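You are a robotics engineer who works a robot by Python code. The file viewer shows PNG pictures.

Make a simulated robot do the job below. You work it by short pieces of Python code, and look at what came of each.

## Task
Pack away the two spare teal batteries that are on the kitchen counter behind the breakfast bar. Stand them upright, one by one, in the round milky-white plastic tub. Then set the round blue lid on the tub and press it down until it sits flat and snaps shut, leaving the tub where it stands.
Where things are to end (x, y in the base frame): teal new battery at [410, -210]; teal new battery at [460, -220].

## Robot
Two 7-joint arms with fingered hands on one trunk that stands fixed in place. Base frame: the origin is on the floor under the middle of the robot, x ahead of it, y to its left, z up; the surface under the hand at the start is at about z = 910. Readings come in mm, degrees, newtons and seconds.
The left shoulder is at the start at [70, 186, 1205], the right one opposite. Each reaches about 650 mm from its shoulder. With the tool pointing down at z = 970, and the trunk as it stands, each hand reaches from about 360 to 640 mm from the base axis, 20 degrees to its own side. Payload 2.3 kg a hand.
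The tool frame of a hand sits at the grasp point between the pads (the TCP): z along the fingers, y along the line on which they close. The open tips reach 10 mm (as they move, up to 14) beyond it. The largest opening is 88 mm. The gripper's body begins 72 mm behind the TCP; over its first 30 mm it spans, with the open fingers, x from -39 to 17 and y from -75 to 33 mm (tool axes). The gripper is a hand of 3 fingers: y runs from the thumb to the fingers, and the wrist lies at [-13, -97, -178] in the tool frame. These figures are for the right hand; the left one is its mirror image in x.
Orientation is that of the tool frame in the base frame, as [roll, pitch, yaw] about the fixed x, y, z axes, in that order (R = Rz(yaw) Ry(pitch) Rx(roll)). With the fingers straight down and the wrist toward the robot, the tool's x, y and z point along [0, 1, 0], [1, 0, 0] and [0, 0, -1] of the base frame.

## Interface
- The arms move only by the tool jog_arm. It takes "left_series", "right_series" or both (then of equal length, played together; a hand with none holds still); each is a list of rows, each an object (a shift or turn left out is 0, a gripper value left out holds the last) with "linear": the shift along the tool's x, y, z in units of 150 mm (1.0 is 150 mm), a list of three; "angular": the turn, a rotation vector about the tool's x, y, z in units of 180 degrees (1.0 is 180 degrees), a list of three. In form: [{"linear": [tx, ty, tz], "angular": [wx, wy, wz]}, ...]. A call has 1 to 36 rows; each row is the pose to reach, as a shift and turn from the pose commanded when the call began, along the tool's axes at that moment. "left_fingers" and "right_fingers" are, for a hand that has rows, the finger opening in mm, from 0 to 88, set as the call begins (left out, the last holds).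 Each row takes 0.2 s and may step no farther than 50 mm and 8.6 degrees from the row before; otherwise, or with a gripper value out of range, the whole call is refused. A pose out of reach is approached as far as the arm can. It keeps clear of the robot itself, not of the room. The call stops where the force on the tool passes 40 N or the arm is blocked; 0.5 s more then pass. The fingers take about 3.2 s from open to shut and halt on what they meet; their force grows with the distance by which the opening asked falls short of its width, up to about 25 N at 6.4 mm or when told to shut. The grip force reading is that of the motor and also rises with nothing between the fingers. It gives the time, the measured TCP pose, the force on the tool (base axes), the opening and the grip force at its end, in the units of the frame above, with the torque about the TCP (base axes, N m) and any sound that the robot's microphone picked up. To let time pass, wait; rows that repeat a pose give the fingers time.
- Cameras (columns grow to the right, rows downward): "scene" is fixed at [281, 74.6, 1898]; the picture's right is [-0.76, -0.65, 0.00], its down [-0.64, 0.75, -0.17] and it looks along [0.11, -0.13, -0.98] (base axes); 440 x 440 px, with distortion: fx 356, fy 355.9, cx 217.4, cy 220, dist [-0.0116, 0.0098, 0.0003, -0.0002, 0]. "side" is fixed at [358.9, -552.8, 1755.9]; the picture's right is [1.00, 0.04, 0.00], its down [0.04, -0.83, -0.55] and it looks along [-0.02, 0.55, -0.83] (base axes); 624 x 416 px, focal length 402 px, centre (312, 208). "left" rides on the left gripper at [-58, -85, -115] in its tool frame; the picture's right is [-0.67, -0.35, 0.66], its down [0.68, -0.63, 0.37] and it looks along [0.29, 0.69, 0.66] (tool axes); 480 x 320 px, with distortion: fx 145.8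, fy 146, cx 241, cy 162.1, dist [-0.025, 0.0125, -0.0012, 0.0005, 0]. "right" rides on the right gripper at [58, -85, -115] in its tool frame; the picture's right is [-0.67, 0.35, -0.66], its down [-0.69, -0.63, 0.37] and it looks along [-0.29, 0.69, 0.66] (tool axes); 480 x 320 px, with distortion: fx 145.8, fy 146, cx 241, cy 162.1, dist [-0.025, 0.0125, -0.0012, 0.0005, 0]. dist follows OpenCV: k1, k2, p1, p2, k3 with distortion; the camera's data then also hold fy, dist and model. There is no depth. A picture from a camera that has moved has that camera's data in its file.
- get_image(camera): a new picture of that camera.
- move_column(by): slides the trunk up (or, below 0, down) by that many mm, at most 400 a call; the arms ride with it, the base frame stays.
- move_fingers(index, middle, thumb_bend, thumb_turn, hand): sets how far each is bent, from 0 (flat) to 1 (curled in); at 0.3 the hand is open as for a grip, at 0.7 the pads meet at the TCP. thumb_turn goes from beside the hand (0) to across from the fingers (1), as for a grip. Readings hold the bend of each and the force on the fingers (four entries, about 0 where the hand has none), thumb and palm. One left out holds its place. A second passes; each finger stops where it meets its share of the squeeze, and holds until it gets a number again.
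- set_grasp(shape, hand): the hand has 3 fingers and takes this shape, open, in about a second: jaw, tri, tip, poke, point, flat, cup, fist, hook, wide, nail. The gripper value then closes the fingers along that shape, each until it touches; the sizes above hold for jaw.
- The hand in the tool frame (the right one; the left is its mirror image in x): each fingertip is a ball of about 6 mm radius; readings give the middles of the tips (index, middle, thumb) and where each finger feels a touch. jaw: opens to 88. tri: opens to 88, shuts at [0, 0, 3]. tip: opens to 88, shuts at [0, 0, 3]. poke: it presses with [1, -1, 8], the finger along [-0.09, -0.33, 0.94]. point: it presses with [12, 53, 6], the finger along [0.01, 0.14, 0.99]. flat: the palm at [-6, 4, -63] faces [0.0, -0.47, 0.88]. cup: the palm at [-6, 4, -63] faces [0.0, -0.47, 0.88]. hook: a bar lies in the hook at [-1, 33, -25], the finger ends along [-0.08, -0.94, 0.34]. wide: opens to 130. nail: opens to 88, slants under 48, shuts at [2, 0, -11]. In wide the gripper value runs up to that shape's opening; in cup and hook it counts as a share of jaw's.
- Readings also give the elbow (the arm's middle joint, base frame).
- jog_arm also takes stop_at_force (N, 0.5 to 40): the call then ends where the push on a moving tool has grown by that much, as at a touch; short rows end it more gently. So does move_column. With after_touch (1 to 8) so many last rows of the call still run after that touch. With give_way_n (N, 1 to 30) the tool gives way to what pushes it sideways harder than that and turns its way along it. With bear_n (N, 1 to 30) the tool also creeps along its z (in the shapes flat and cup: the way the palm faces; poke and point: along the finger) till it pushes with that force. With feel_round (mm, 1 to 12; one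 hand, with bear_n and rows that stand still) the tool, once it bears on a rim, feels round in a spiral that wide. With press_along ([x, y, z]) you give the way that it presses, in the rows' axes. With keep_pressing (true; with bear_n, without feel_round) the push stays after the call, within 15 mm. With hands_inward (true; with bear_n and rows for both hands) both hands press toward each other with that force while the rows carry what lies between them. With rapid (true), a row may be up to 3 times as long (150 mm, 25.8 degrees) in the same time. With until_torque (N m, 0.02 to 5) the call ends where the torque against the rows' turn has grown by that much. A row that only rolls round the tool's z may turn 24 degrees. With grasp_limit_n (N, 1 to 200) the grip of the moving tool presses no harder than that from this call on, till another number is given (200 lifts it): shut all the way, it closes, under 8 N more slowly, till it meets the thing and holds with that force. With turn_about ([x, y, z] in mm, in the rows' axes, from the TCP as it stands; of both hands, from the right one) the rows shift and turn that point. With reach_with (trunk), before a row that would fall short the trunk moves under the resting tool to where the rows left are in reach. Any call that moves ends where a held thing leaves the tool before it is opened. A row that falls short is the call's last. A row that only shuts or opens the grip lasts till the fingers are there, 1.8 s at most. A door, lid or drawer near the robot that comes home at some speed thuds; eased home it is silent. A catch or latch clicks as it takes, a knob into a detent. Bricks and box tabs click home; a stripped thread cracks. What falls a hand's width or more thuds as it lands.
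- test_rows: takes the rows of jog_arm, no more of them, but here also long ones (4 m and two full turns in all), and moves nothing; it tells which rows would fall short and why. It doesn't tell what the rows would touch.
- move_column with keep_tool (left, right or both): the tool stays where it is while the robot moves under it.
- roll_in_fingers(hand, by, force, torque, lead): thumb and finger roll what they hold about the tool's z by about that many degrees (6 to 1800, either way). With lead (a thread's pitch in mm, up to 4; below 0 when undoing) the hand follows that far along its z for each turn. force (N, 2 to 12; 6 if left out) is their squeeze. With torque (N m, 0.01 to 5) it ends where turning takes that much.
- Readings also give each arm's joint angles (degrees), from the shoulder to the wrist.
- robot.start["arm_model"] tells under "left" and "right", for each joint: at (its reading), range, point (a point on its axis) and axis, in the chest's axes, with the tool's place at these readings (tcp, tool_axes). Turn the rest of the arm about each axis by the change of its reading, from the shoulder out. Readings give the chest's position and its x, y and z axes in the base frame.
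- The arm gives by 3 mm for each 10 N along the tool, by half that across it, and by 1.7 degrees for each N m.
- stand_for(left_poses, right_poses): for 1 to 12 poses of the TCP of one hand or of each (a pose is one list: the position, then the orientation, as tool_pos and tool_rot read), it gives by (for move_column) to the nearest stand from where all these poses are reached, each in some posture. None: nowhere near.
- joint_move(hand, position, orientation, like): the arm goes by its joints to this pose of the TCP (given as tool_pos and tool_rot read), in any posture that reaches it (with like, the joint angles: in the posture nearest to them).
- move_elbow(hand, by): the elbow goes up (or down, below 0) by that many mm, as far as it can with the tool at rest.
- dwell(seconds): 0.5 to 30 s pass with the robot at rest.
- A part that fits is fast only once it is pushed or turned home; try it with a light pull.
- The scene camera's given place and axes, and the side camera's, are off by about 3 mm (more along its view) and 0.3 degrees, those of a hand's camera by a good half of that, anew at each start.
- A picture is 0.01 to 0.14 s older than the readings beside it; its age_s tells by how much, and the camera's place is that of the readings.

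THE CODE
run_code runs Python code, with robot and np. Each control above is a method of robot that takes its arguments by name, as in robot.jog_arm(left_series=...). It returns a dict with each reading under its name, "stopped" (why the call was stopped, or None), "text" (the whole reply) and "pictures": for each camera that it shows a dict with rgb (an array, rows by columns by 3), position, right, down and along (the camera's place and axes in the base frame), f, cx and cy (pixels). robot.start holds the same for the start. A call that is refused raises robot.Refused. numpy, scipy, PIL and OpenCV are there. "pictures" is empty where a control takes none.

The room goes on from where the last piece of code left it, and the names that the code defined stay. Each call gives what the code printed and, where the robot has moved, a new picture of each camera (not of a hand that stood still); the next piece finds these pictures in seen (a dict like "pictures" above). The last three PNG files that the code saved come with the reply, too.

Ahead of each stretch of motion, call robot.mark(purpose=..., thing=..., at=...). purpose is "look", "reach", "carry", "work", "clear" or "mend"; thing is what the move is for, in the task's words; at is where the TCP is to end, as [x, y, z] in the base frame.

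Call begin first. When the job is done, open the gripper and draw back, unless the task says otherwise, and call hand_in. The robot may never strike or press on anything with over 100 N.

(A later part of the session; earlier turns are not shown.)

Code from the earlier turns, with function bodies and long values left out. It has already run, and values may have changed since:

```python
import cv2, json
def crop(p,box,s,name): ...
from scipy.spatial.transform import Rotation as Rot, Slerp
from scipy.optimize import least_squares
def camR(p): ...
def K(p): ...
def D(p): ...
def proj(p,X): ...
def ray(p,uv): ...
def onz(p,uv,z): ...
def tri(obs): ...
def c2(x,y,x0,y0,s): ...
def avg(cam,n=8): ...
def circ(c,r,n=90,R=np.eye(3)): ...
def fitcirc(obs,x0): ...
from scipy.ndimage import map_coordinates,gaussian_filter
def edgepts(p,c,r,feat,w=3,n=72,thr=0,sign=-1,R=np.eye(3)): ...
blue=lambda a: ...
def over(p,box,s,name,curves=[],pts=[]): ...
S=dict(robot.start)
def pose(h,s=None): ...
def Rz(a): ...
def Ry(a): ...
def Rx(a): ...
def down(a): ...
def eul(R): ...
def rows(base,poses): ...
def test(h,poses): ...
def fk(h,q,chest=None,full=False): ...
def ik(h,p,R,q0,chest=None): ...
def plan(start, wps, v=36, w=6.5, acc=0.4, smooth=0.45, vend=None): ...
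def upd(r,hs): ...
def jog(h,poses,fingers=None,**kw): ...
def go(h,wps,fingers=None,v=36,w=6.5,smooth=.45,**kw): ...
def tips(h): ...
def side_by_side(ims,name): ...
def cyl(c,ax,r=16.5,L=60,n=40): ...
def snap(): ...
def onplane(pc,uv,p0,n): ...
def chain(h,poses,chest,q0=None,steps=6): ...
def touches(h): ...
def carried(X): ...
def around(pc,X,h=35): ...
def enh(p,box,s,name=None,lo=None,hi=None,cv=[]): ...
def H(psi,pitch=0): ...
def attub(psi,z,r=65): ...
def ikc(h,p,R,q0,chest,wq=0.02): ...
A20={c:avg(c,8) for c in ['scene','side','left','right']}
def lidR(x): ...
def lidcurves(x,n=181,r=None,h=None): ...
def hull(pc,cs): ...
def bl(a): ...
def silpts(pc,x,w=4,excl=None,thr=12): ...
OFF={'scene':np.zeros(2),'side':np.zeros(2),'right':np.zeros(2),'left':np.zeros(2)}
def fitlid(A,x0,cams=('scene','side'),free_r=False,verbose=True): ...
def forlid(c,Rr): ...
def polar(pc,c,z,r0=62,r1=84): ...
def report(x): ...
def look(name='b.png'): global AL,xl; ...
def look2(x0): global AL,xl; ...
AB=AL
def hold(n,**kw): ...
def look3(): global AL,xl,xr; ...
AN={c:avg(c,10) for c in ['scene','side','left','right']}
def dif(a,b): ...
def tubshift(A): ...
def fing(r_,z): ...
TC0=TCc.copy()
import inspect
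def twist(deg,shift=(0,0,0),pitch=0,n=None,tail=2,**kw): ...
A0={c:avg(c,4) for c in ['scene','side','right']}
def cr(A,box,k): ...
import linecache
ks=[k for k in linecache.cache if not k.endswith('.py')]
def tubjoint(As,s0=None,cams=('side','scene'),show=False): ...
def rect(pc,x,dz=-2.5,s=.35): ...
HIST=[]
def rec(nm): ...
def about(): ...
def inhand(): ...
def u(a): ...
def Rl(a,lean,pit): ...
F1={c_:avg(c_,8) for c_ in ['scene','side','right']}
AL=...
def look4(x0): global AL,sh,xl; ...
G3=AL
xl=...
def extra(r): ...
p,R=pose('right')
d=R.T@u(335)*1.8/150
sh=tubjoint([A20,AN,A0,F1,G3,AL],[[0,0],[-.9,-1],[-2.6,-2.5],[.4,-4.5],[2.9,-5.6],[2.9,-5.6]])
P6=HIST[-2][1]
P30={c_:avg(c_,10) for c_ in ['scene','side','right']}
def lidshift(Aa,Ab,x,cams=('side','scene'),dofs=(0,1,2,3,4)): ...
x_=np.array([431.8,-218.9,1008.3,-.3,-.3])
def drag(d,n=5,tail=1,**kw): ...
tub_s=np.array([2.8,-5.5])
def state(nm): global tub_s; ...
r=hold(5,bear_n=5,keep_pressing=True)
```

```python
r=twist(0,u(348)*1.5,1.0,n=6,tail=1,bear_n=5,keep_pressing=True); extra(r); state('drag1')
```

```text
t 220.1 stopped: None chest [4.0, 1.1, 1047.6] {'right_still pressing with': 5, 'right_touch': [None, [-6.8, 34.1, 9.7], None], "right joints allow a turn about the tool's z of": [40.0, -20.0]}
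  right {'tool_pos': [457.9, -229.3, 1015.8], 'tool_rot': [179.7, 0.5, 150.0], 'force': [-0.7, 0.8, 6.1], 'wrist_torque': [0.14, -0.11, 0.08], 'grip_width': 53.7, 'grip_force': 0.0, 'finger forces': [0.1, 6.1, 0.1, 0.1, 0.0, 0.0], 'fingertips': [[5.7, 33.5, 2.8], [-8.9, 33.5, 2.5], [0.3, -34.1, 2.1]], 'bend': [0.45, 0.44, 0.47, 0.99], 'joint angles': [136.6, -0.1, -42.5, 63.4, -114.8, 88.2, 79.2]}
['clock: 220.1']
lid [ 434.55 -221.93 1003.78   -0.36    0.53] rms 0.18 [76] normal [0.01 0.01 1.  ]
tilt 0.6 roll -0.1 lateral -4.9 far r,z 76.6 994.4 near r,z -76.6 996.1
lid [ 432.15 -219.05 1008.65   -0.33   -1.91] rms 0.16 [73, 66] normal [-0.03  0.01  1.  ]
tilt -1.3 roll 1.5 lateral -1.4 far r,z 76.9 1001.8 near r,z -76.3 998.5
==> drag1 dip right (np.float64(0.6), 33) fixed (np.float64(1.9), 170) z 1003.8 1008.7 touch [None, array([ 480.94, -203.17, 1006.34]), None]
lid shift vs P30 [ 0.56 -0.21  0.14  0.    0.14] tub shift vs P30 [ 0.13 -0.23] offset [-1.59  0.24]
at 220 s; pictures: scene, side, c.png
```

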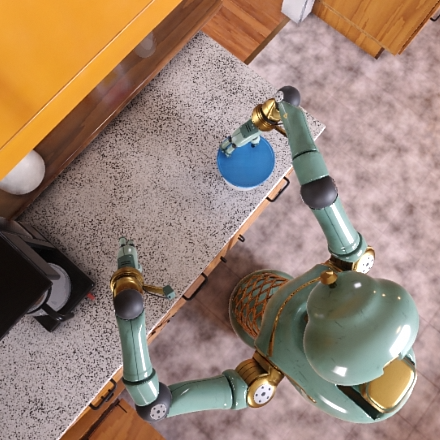

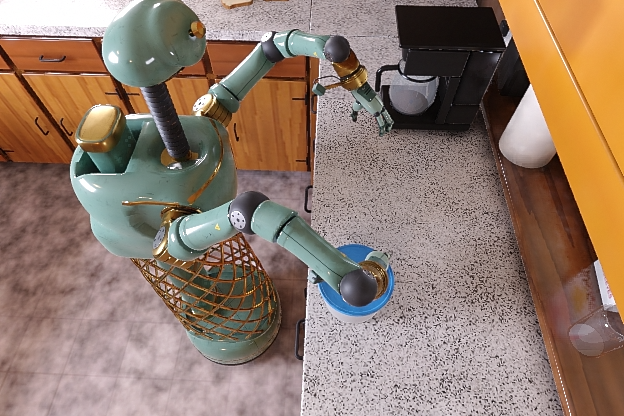

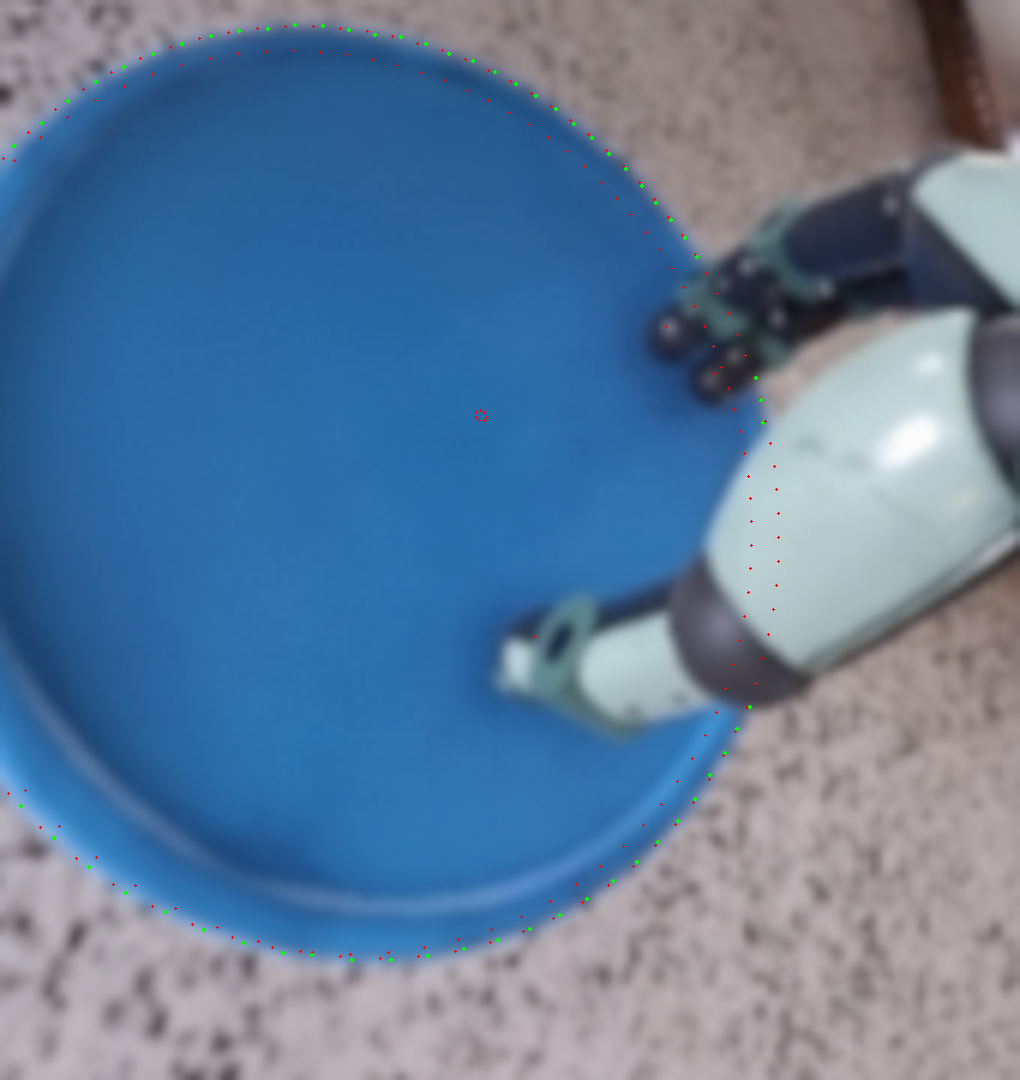

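```python
r=twist(0,u(352)*2.0,-.5,n=6,tail=1,bear_n=4,keep_pressing=True); extra(r); state('drag2')
```

```text
t 222.0 stopped: None chest [3.9, 0.1, 1046.4] {'right_still pressing with': 4, 'right_touch': [None, [-8.2, 32.7, 10.8], [2.5, -38.9, 7.9]], "right joints allow a turn about the tool's z of": [40.0, -20.0]}
  right {'tool_pos': [460.4, -229.6, 1015.7], 'tool_rot': [179.6, 0.2, 150.1], 'force': [-0.4, -0.4, 3.8], 'wrist_torque': [-0.03, 0.01, 0.0], 'grip_width': 55.2, 'grip_force': 0.0, 'finger forces': [0.0, 1.9, 0.1, 0.1, 2.0, 0.1], 'fingertips': [[5.7, 33.5, 2.8], [-9.9, 33.5, 3.4], [0.8, -35.3, 1.8]], 'bend': [0.45, 0.45, 0.44, 0.99], 'joint angles': [135.8, 0.5, -42.4, 61.7, -114.7, 88.8, 80.1]}
['clock: 222.0']
lid [ 433.98 -219.94 1002.61   -0.08    0.38] rms 0.17 [76] normal [0.01 0.   1.  ]
tilt 0.3 roll -0.2 lateral -3.0 far r,z 77.5 993.7 near r,z -75.7 994.6
lid [ 432.62 -219.02 1008.51   -0.34   -1.32] rms 0.15 [69, 66] normal [-0.02  0.01  1.  ]
tilt -0.8 roll 1.1 lateral -1.6 far r,z 77.2 1001.1 near r,z -76.0 998.9
==> drag2 dip right (np.float64(0.4), 11) fixed (np.float64(1.4), 165) z 1002.6 1008.5 touch [None, array([ 483.88, -205.29, 1005.16]), array([ 438.89, -262.04, 1007.52])]
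lid shift vs P30 [ 0.93 -0.19 -0.    0.1   0.69] tub shift vs P30 [ 0.39 -0.17] offset [-1.37  0.22]
at 222 s; pictures: scene, side, c.png
```

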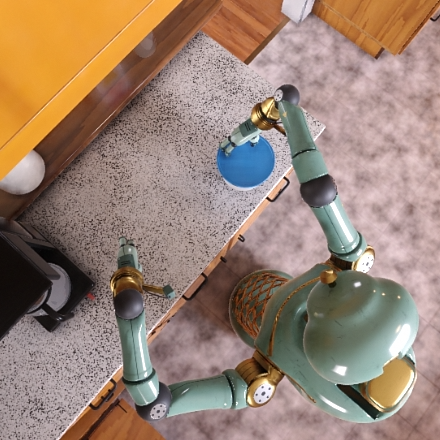

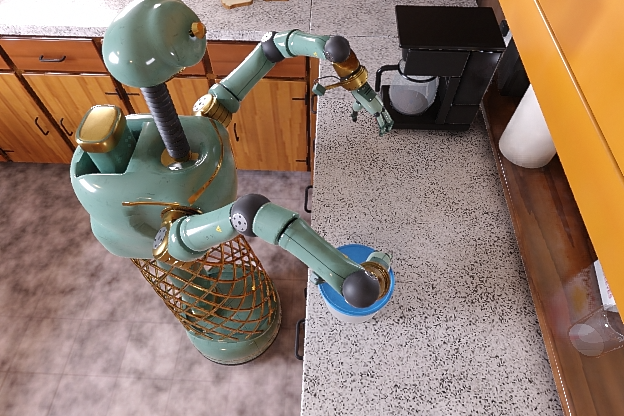

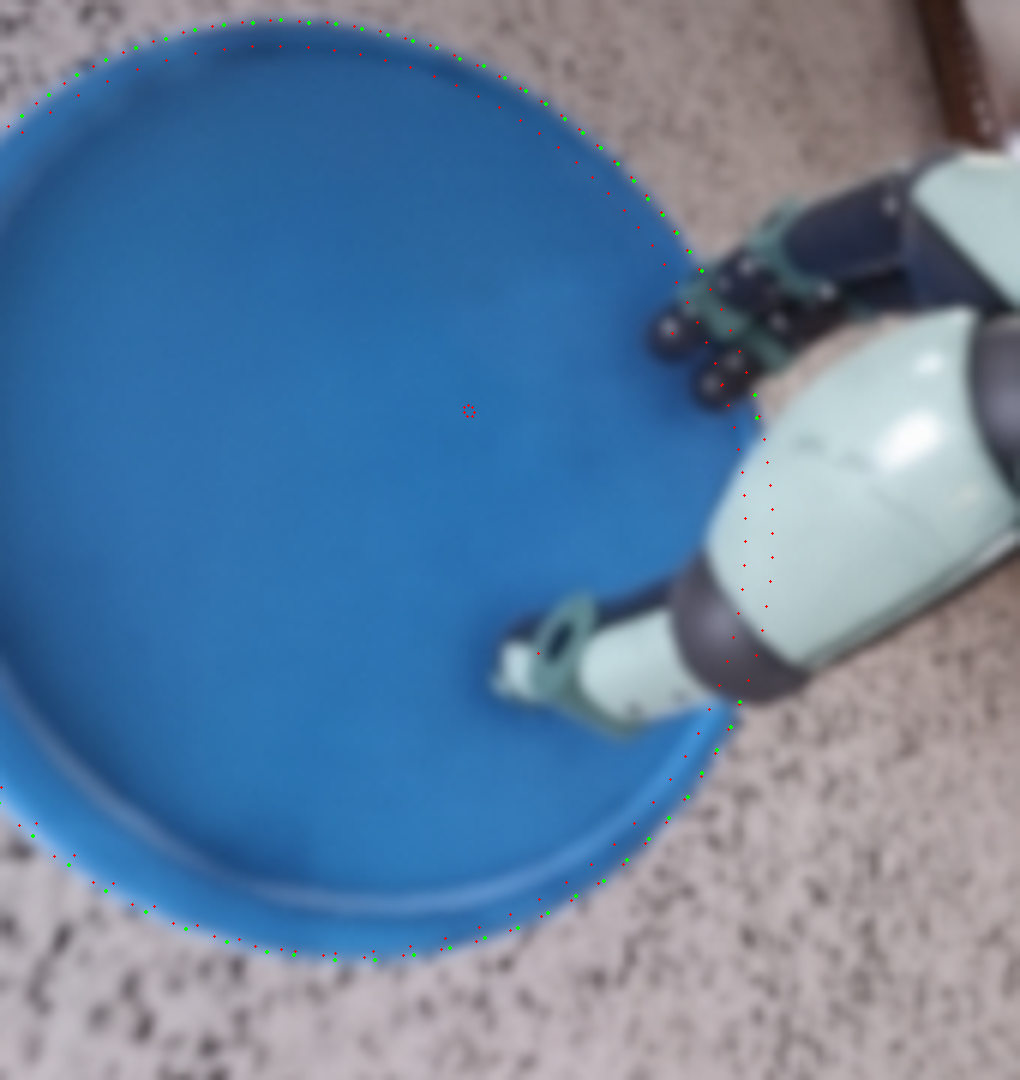

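```python
try:
    print('AB by hand camera'); fitlid(AB,np.array([432,-215,1003.,0,0]),('right',))
except Exception as e: print(e)
fm=np.array([-9.3,35.3,3.5]); Rb=down(62)@Rx(3)
cL=np.array([432.6,-220.3,0]); pb=cL+87.5*u(163)+[0,0,1001.5]-Rb@fm
p,R=pose('right')
W=[(p+[0,0,13],R),(pb+u(163)*5+[0,0,23],Rb),(pb+u(163)*3+[0,0,3],Rb),(pb,Rb)]
ps=plan(pose('right'),W,v=20,w=4,smooth=.18)
t=test('right',ps); print(t,pb,len(ps)); print(np.array([a+b@fm for a,b in ps]).round())
if t.startswith('every'):
    robot.mark(purpose='mend',thing='round blue lid',at=pb.round().tolist())
    ps=[(p+[0,0,3],R)]+[(a+[0,0,3*(i==0)],b) for i,(a,b) in enumerate(ps)]
    r=jog('right',ps,fingers=60); extra(r)
    print(tips('right'))
    look4([432.6,-219,1008,0,0.]); N0=AL
```

```text
AB by hand camera
lid [ 437.37 -215.48 1008.58    0.75   -0.61] rms 0.16 [31] normal [-0.01 -0.01  1.  ]
every row is in reach
right fingertips at the last pose, as now bent (base frame): [[335.0, -190.0, 1001.0], [348.0, -198.0, 1001.0], [307.0, -253.0, 1005.0]] [ 324.25 -221.31 1006.84] 12
[[ 486. -204. 1018.]
 [ 482. -203. 1025.]
 [ 464. -202. 1025.]
 [ 446. -201. 1025.]
 [ 428. -199. 1025.]
 [ 409. -198. 1025.]
 [ 391. -197. 1025.]
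 [ 373. -195. 1025.]
 [ 355. -194. 1025.]
 [ 345. -193. 1017.]
 [ 347. -194. 1006.]
 [ 349. -195. 1002.]]
t 225.1 stopped: None chest [4.3, -0.4, 1046.4] {"right joints allow a turn about the tool's z of": [10.0, -110.0]}
  right {'tool_pos': [323.0, -224.5, 1005.3], 'tool_rot': [-177.1, 0.0, 151.7], 'force': [0.0, -1.3, -0.7], 'wrist_torque': [-0.01, 0.0, 0.04], 'grip_width': 59.3, 'grip_force': 0.1, 'finger forces': [0.1, 0.1, 0.0, 0.1, 0.1, 0.1], 'fingertips': [[4.4, 37.1, 2.8], [-10.3, 36.4, 2.8], [0.2, -37.1, 1.6]], 'bend': [0.43, 0.42, 0.43, 0.99], 'joint angles': [158.8, -14.5, -48.4, 111.1, -122.5, 85.5, 54.8]}
['clock: 225.1']
[[ 336.62 -189.91 1000.63]
 [ 349.24 -197.5  1000.66]
 [ 305.22 -257.1  1005.58]]
lid [ 431.96 -218.4  1007.61   -3.16   -4.84] rms 0.12 [83, 92] normal [-0.08  0.06  0.99]
tub [[ 0.35 -4.5 ]
 [ 3.2  -5.63]] offset [-1.43  0.46]
at 225 s; pictures: scene, right, side, b.png, c.png
```

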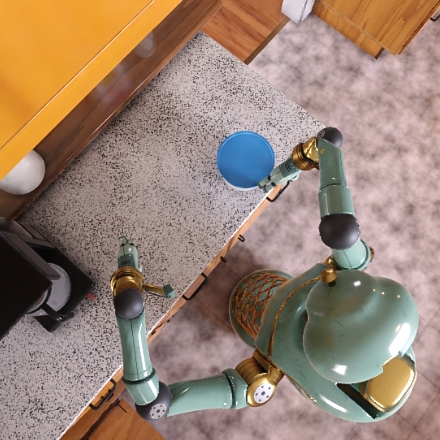

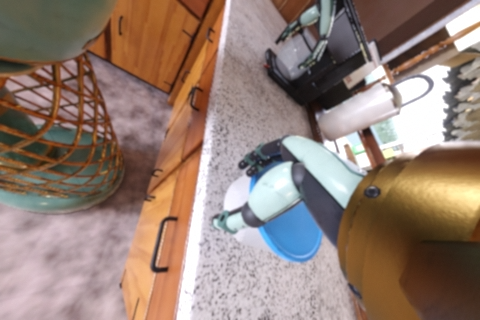

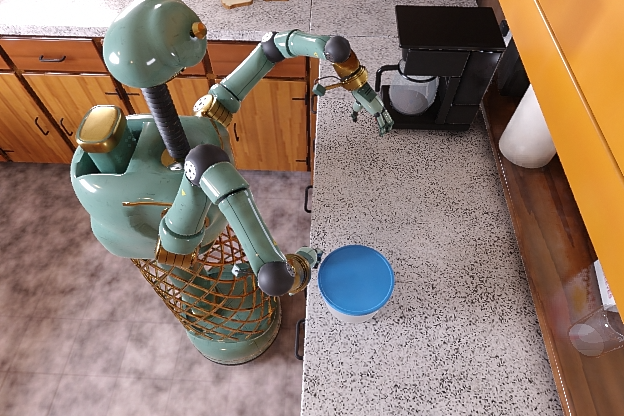

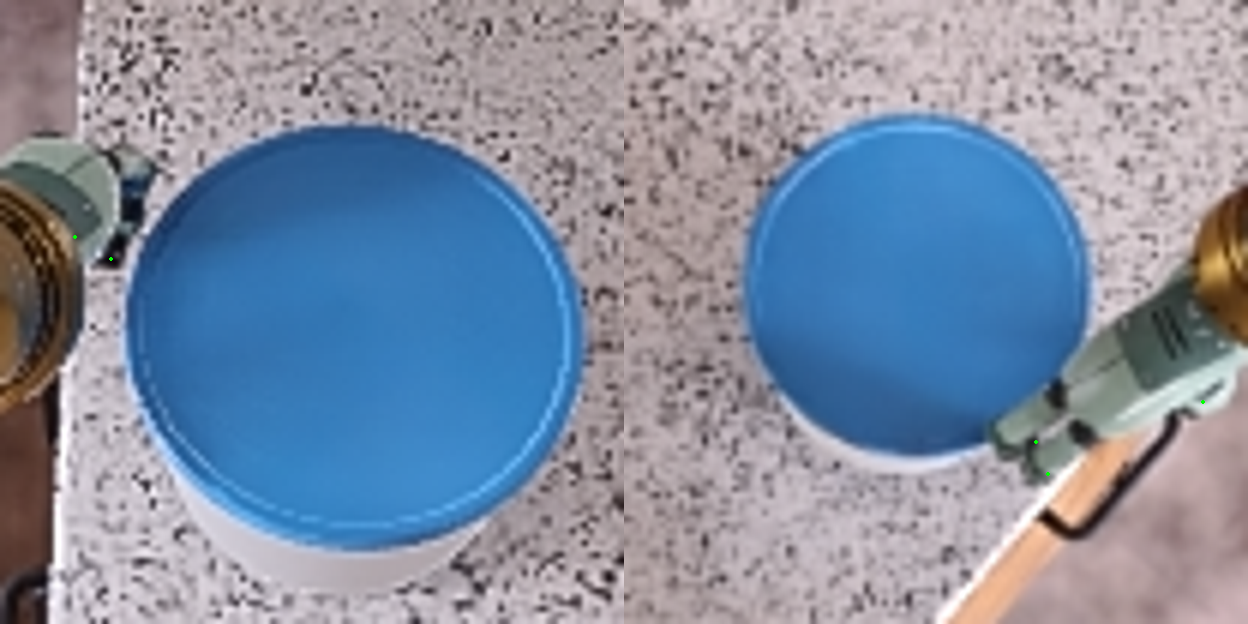

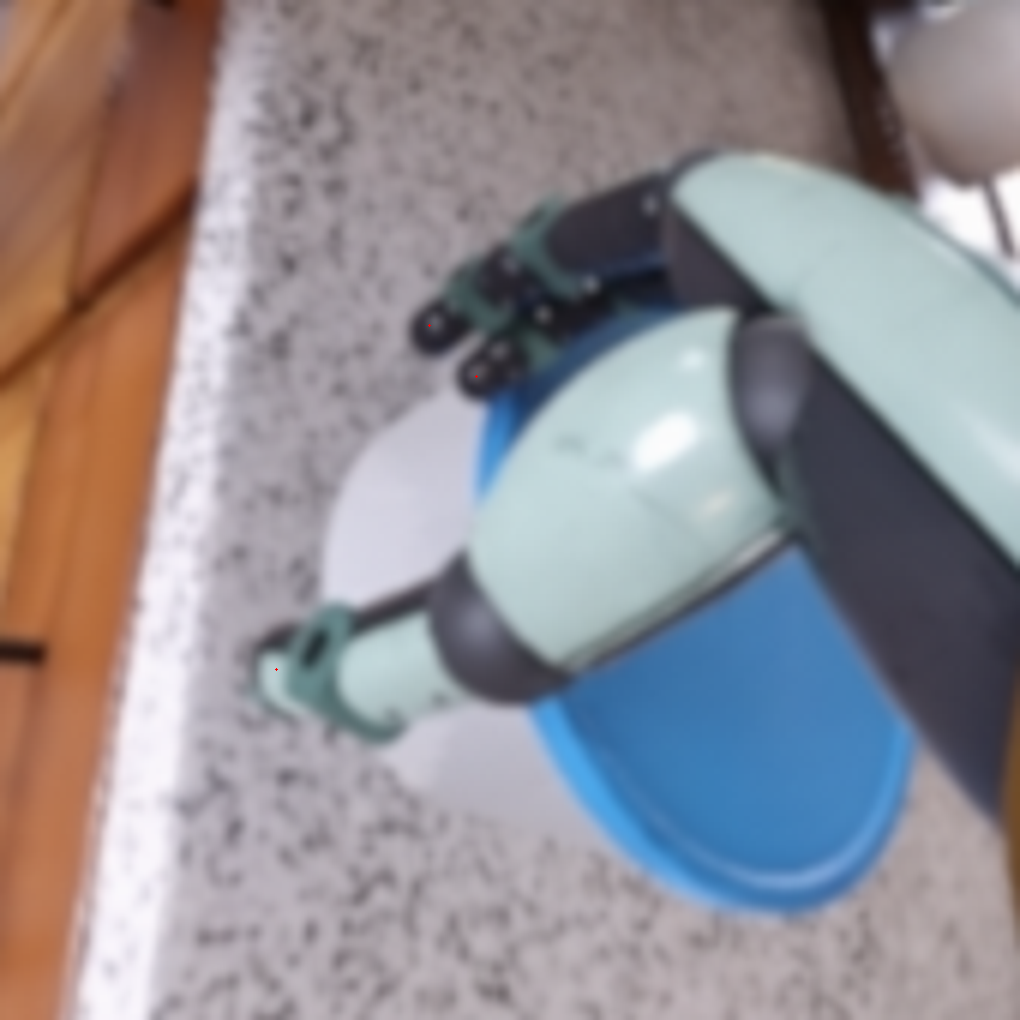

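```python
fm=np.array(S['right_fingertips'][1])
Rb=Rot.from_rotvec(np.radians(20)*u(240)).as_matrix()@down(60)@Rx(4); print(Rb[:,2])
cL=np.array([432.6,-220.6,0])
def fpos(r_,z,az=152): return (cL+r_*u(az)+[0,0,z]-Rb@fm,Rb)
ps=plan(pose('right'),[fpos(88,993.5)],v=10,w=5)
t=test('right',ps+[fpos(81,993.5),fpos(79,1003)]); print(t,len(ps)); print(np.array([a+b@fm for a,b in ps]).round())
if t.startswith('every'):
    robot.mark(purpose='mend',thing='round blue lid',at=fpos(81,1002)[0].round().tolist())
    r=jog('right',ps); extra(r)
    print(tips('right'))
    look4(xl); N1=AL; print(lidshift(N0,N1,xl))
    over(AL['right'],(210,130,300,220),11,'c.png',[tips('right')])
```

```text
[ 0.26 -0.23 -0.94]
right hand would fall short: row 6, 7, 8, 9 (row 6: the arm would meet the robot's body; short by 6.0 mm and 5.0 degrees; another posture of the arm reaches the last pose; with reach_with the robot looks for a place from which the rows are in reach)
right fingertips at the last pose, as now bent (base frame): [[350.0, -175.0, 998.0], [363.0, -182.0, 1003.0], [317.0, -239.0, 1005.0]] 7
[[ 350. -196. 1000.]
 [ 350. -194.  999.]
 [ 352. -190.  998.]
 [ 353. -187.  996.]
 [ 354. -183.  995.]
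 [ 355. -180.  994.]
 [ 355. -179.  994.]]
at 225 s; pictures: scene, side
```

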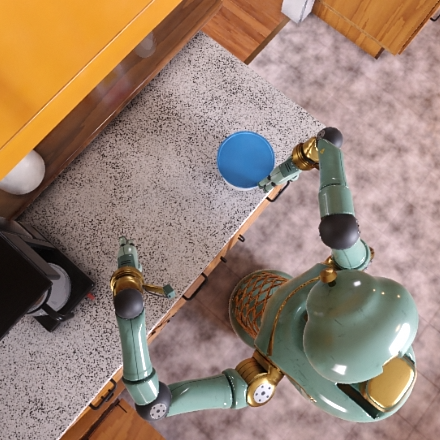

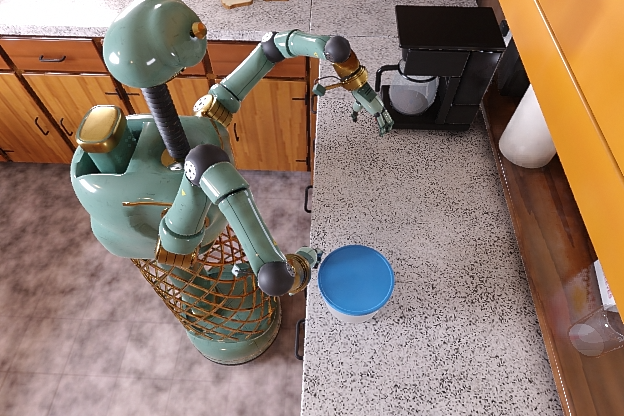

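```python
for a,pit,lean in ((62,4,14),(68,8,16),(72,10,18),(76,12,18),(80,14,18),(85,20,14)):
    Rb=Rot.from_rotvec(np.radians(lean)*u(a+180)).as_matrix()@down(a)@Rx(pit)
    ps=plan(pose('right'),[fpos(88,993.5)],v=10,w=5)
    pp,_=fpos(81,993.5); th=pp+Rb@np.array(S['right_fingertips'][2])
    print(a,pit,lean,'inward',(Rb[:,2]@u(332)).round(2),'thumb r,z',np.hypot(*(th-cL)[:2]).round(),th[2].round(),test('right',ps+[fpos(81,993.5),fpos(79,1003)]).split('\n')[0][:140])
```

```text
62 4 14 inward 0.24 thumb r,z 118.0 997.0 right hand would fall short: row 4, 5 (row 4: the arm would meet the robot's body; short by 5.0 mm and 3.0 degrees; another posture of the a
68 8 16 inward 0.29 thumb r,z 114.0 1002.0 every row is in reach
72 10 18 inward 0.33 thumb r,z 111.0 1004.0 right hand would fall short: row 7, 9 (row 7: the arm would meet the robot's body; short by 3.0 mm and 3.0 degrees; another posture of the a
76 12 18 inward 0.34 thumb r,z 107.0 1006.0 every row is in reach
80 14 18 inward 0.36 thumb r,z 104.0 1008.0 every row is in reach
85 20 14 inward 0.34 thumb r,z 98.0 1016.0 every row is in reach
at 225 s; pictures: scene, side
```

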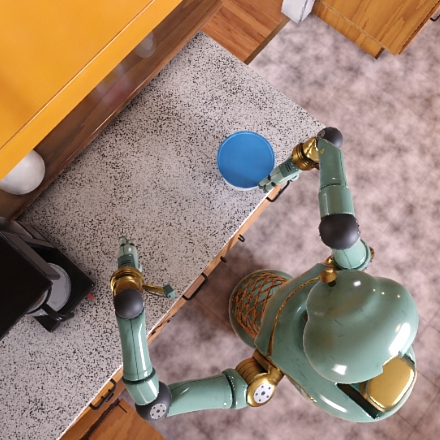

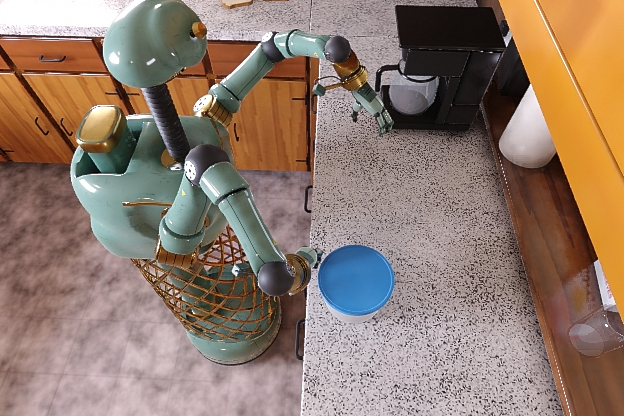

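```python
Rb=Rot.from_rotvec(np.radians(16)*u(258)).as_matrix()@down(78)@Rx(13)
ps=plan(pose('right'),[fpos(89,989),fpos(84.5,988.5)],v=9,w=6,smooth=.3)
t=test('right',ps+[fpos(81,988.5),fpos(79,999)]); print(t,len(ps))
if t.startswith('every'):
    robot.mark(purpose='mend',thing='round blue lid',at=fpos(81,997)[0].round().tolist())
    r=jog('right',ps); extra(r)
    print(tips('right'),touches('right'))
    look4(xl); N1=AL; print(lidshift(N0,N1,xl))
    over(AL['right'],(210,130,300,220),11,'c.png',[tips('right')])
```

```text
every row is in reach
right fingertips at the last pose, as now bent (base frame): [[349.0, -179.0, 995.0], [363.0, -182.0, 999.0], [334.0, -248.0, 1013.0]] 7
t 227.0 stopped: None chest [4.2, -0.0, 1046.2] {"right joints allow a turn about the tool's z of": [0.0, -80.0]}
  right {'tool_pos': [339.8, -211.1, 995.1], 'tool_rot': [-166.6, 15.9, 168.5], 'force': [0.7, 0.5, -0.7], 'wrist_torque': [0.04, 0.0, 0.01], 'grip_width': 59.3, 'grip_force': 0.1, 'finger forces': [0.1, 0.0, 0.0, 0.0, 0.1, 0.0], 'fingertips': [[4.4, 37.1, 2.8], [-10.3, 36.4, 2.8], [0.2, -37.1, 1.6]], 'bend': [0.43, 0.42, 0.43, 0.99], 'joint angles': [168.1, -19.6, -35.3, 118.6, -123.9, 68.6, 41.0]}
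['clock: 227.0']
[[ 345.76 -176.15  983.01]
 [ 359.43 -179.62  987.19]
 [ 330.45 -246.41 1001.82]] []
lid [ 431.94 -218.45 1007.77   -3.03   -4.68] rms 0.17 [82, 85] normal [-0.08  0.05  1.  ]
tub [[ 0.37 -4.5 ]
 [ 3.21 -5.64]] offset [-1.48  0.44]
(array([-0.  , -0.04,  0.12,  0.14,  0.03]), array([0.01, 0.01, 0.03, 0.02, 0.04]))
at 227 s; pictures: scene, right, side, b.png, c.png
```

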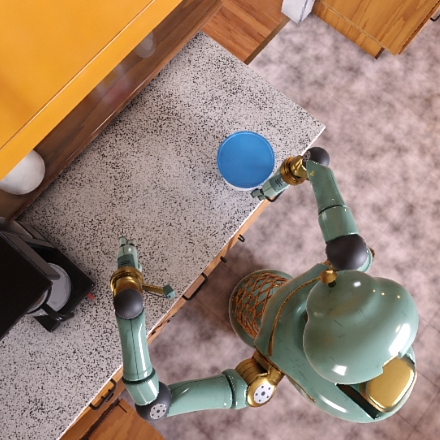

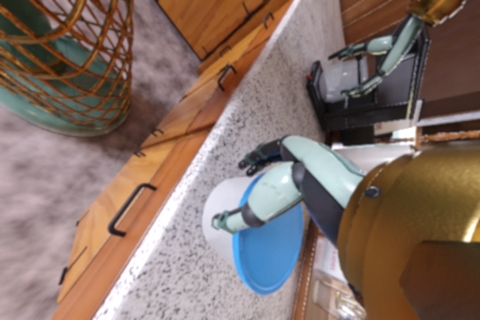

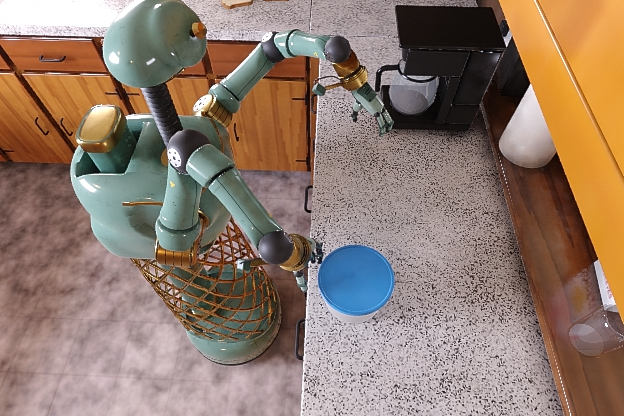

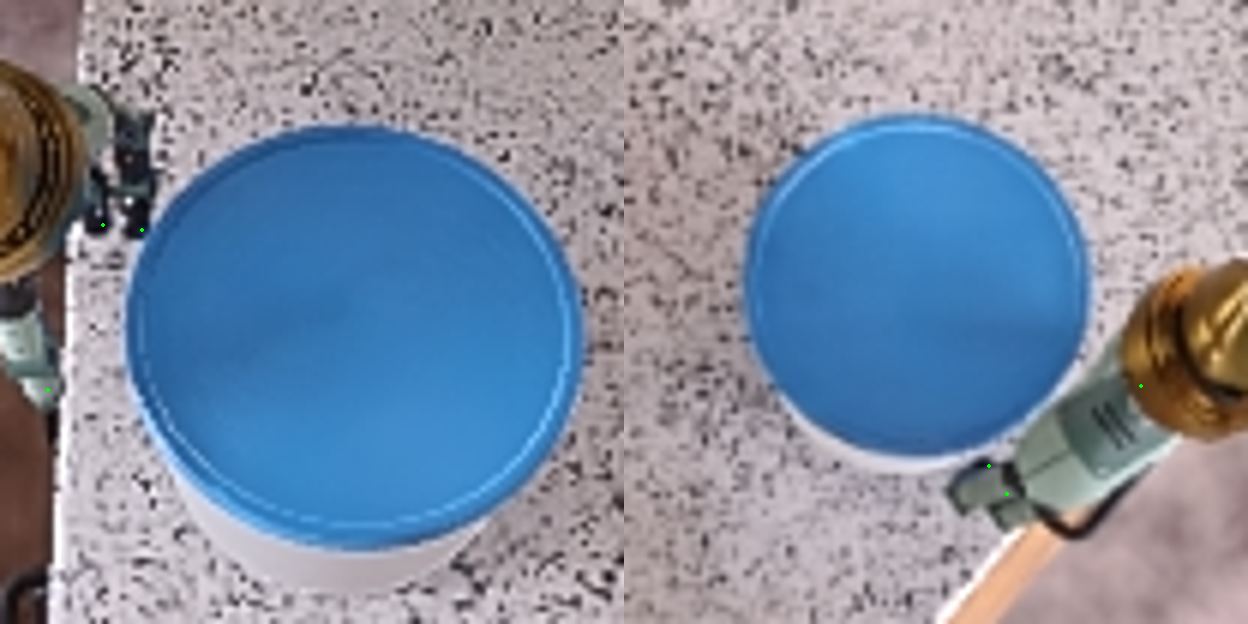

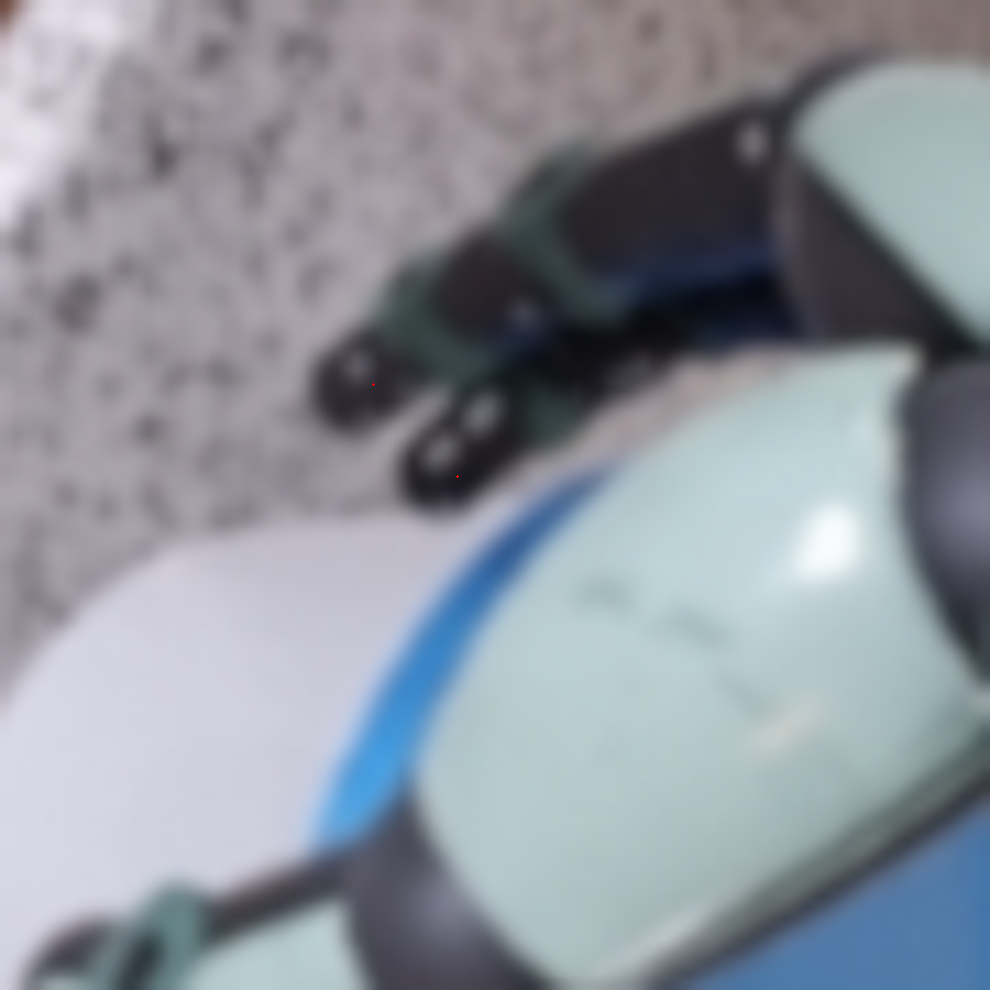

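```python
def step(seq,az=332,**kw):
    global r
    p,R=pose('right')
    r=jog('right',[(p+d*u(az)+[0,0,z],R) for d,z in seq],**kw); extra(r); print(tips('right')[1],touches('right'))
    Ap=AL; xp=xl.copy(); look4(xl); print('diff',lidshift(Ap,AL,xp)); HIST.append(('step',AL,None,xl.copy()))
    over(AL['right'],(200,130,310,305),6,'c.png',[tips('right')])
step([(1,0),(2.2,0),(3.2,.2),(3.8,.8),(4,1.7),(4.1,2.7),(4.2,3.7),(4.2,4.5)])
```

```text
t 228.8 stopped: None chest [3.9, 0.1, 1046.2] {"right joints allow a turn about the tool's z of": [0.0, -80.0]}
  right {'tool_pos': [342.6, -212.8, 1001.2], 'tool_rot': [-166.6, 15.9, 168.5], 'force': [-0.4, 0.6, 0.5], 'wrist_torque': [0.0, 0.0, 0.03], 'grip_width': 59.3, 'grip_force': 0.0, 'finger forces': [0.0, 0.1, 0.1, 0.0, 0.1, 0.0], 'fingertips': [[4.4, 37.1, 2.8], [-10.3, 36.4, 2.8], [0.2, -37.1, 1.6]], 'bend': [0.43, 0.42, 0.43, 0.99], 'joint angles': [167.7, -19.3, -35.8, 116.5, -124.6, 69.8, 42.3]}
['clock: 228.8']
[ 362.23 -181.32  993.29] []
lid [ 432.66 -218.85 1007.71   -1.37   -1.62] rms 0.15 [82, 84] normal [-0.03  0.02  1.  ]
tub [[ 0.35 -4.51]
 [ 3.16 -5.66]] offset [-1.16  0.3 ]
diff (array([ 0.48, -0.22, -0.35,  1.25,  2.04]), array([0.04, 0.03, 0.08, 0.07, 0.13]))
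at 229 s; pictures: scene, right, side, b.png, c.png
```

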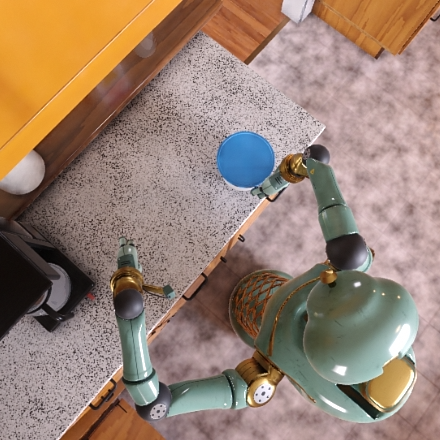

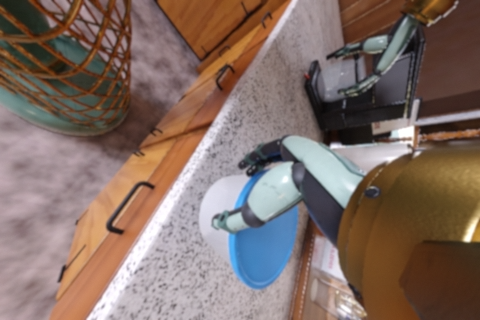

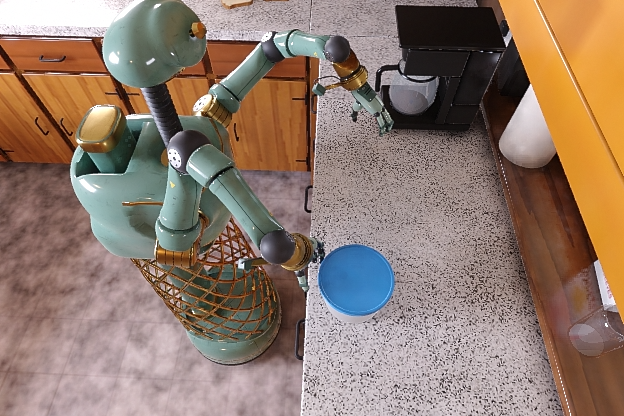

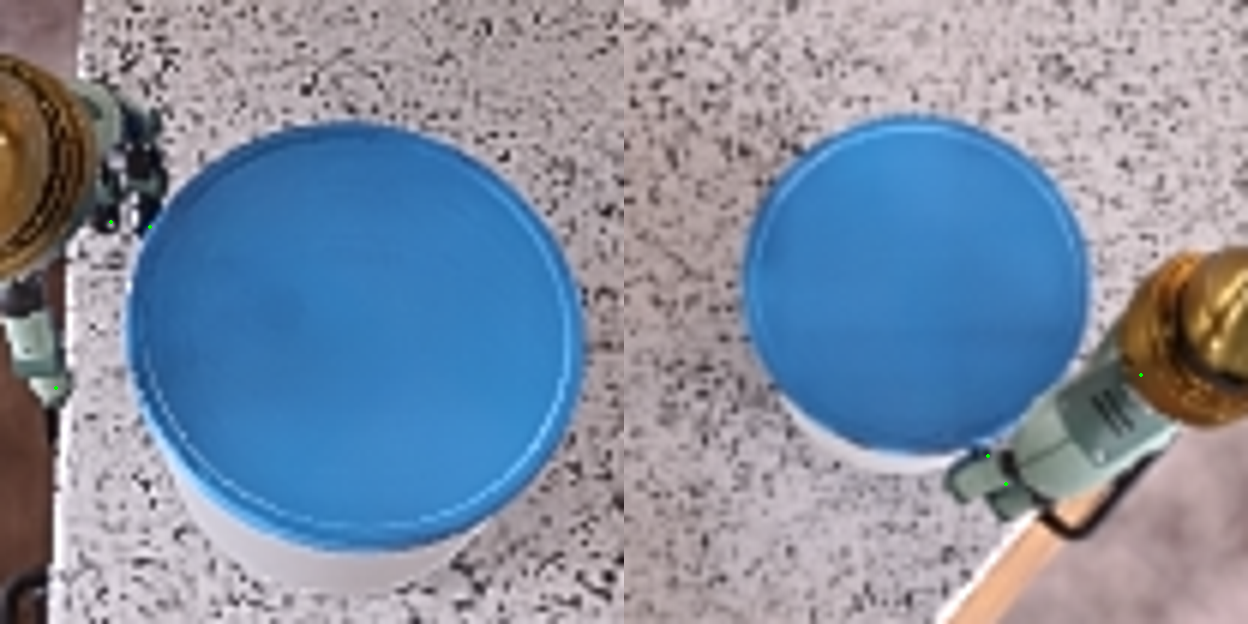

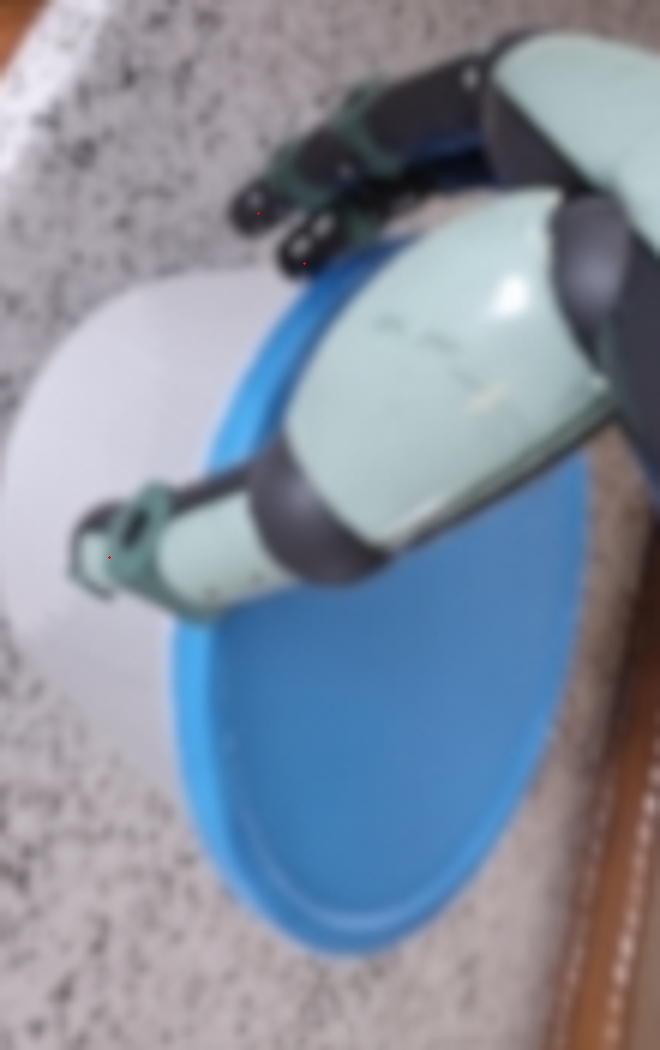

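```python
step([(.05,.6),(.15,1.2),(.3,1.8),(.45,2.2),(.55,2.3)],az=338)
```

```text
t 229.8 stopped: None chest [3.9, 0.1, 1046.2] {'right_touch': [None, [-15.8, 34.9, 2.9], None], "right joints allow a turn about the tool's z of": [0.0, -80.0]}
  right {'tool_pos': [342.7, -212.7, 1002.8], 'tool_rot': [-166.7, 15.9, 168.4], 'force': [-1.2, 0.4, -0.1], 'wrist_torque': [0.03, 0.0, 0.04], 'grip_width': 59.3, 'grip_force': 0.1, 'finger forces': [0.1, 0.3, 0.0, 0.0, 0.0, 0.1], 'fingertips': [[4.4, 37.1, 2.8], [-9.5, 35.9, 2.9], [0.2, -37.1, 1.6]], 'bend': [0.43, 0.42, 0.43, 0.99], 'joint angles': [167.7, -19.4, -35.9, 116.1, -124.7, 70.1, 42.5]}
['clock: 229.8']
[ 361.51 -181.58  994.75] [None, array([ 367.19, -183.74,  996.69]), None]
lid [ 432.85 -218.96 1007.68   -0.33   -0.51] rms 0.15 [82, 84] normal [-0.01  0.01  1.  ]
tub [[ 0.34 -4.51]
 [ 3.15 -5.66]] offset [-1.13  0.36]
diff (array([ 0.26, -0.12,  0.1 ,  0.89,  1.33]), array([0.03, 0.02, 0.05, 0.05, 0.09]))
at 230 s; pictures: scene, side, b.png, c.png
```

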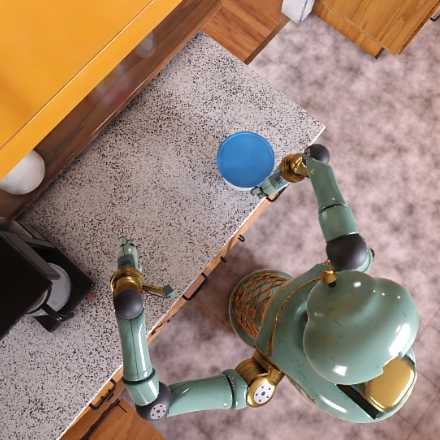

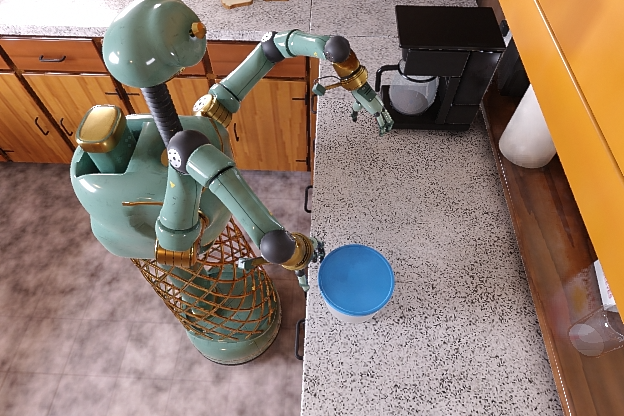

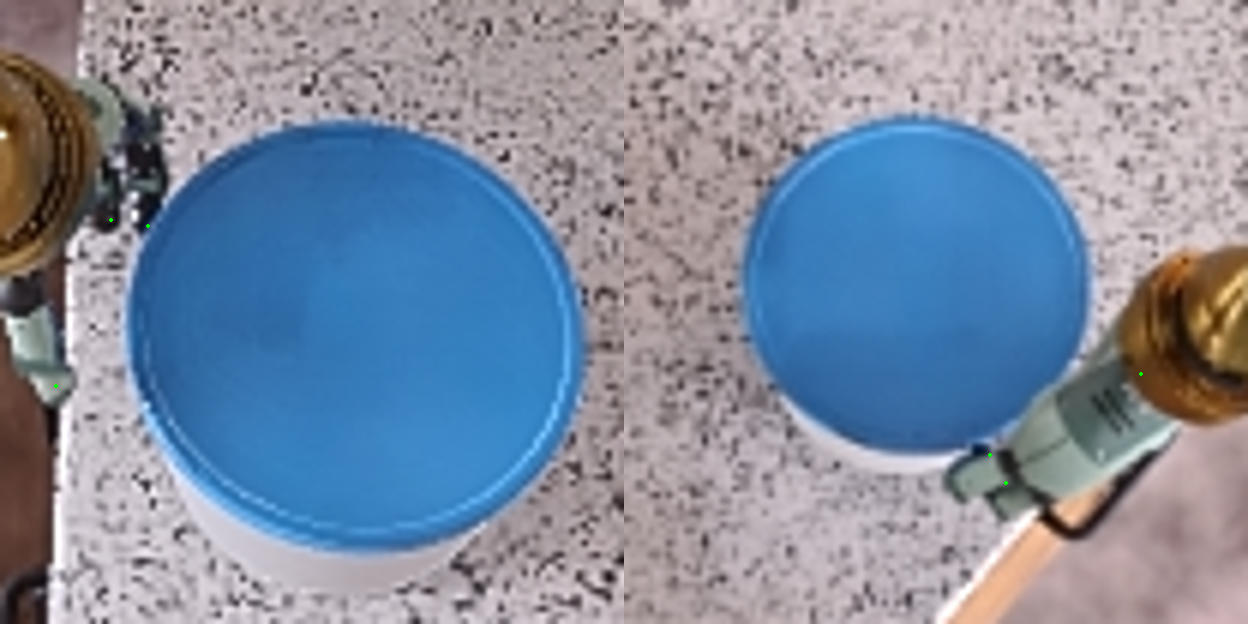

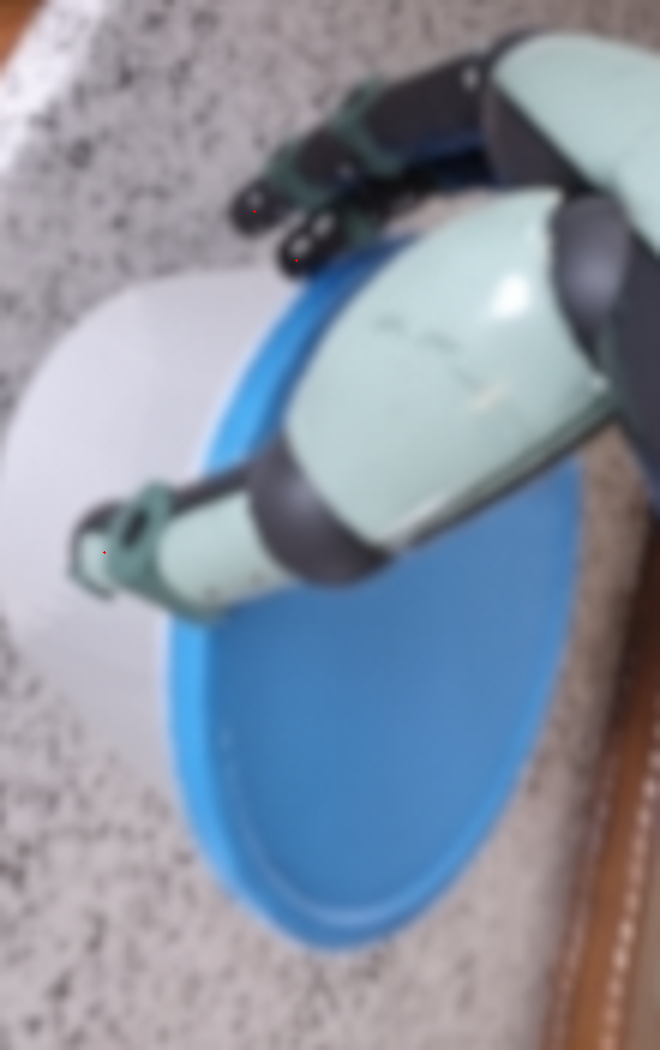

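```python
step([(0,.5),(.05,1.0),(.2,1.3),(.45,1.4),(.6,1.4)],az=338)
```

```text
t 230.9 stopped: None chest [4.0, -0.0, 1046.2] {"right joints allow a turn about the tool's z of": [0.0, -80.0]}
  right {'tool_pos': [343.5, -214.0, 1005.5], 'tool_rot': [-166.7, 15.9, 168.4], 'force': [0.5, 1.5, -0.1], 'wrist_torque': [-0.04, 0.01, -0.02], 'grip_width': 59.3, 'grip_force': 0.1, 'finger forces': [0.0, 0.0, 0.0, 0.0, 0.1, 0.0], 'fingertips': [[4.4, 37.1, 2.8], [-9.5, 35.9, 2.9], [0.2, -37.1, 1.6]], 'bend': [0.43, 0.42, 0.43, 0.99], 'joint angles': [167.9, -19.4, -36.1, 115.7, -125.0, 70.6, 42.9]}
['clock: 230.9']
[ 362.31 -182.88  997.45] []
lid [ 434.01 -219.49 1007.55   -0.47   -0.31] rms 0.15 [82, 84] normal [-0.01  0.01  1.  ]
tub [[ 0.32 -4.53]
 [ 3.13 -5.73]] offset [ 0.02 -0.14]
diff (array([ 1.2 , -0.52, -0.11,  0.2 ,  0.37]), array([0.02, 0.02, 0.04, 0.04, 0.07]))
at 231 s; pictures: scene, side, b.png, c.png
```

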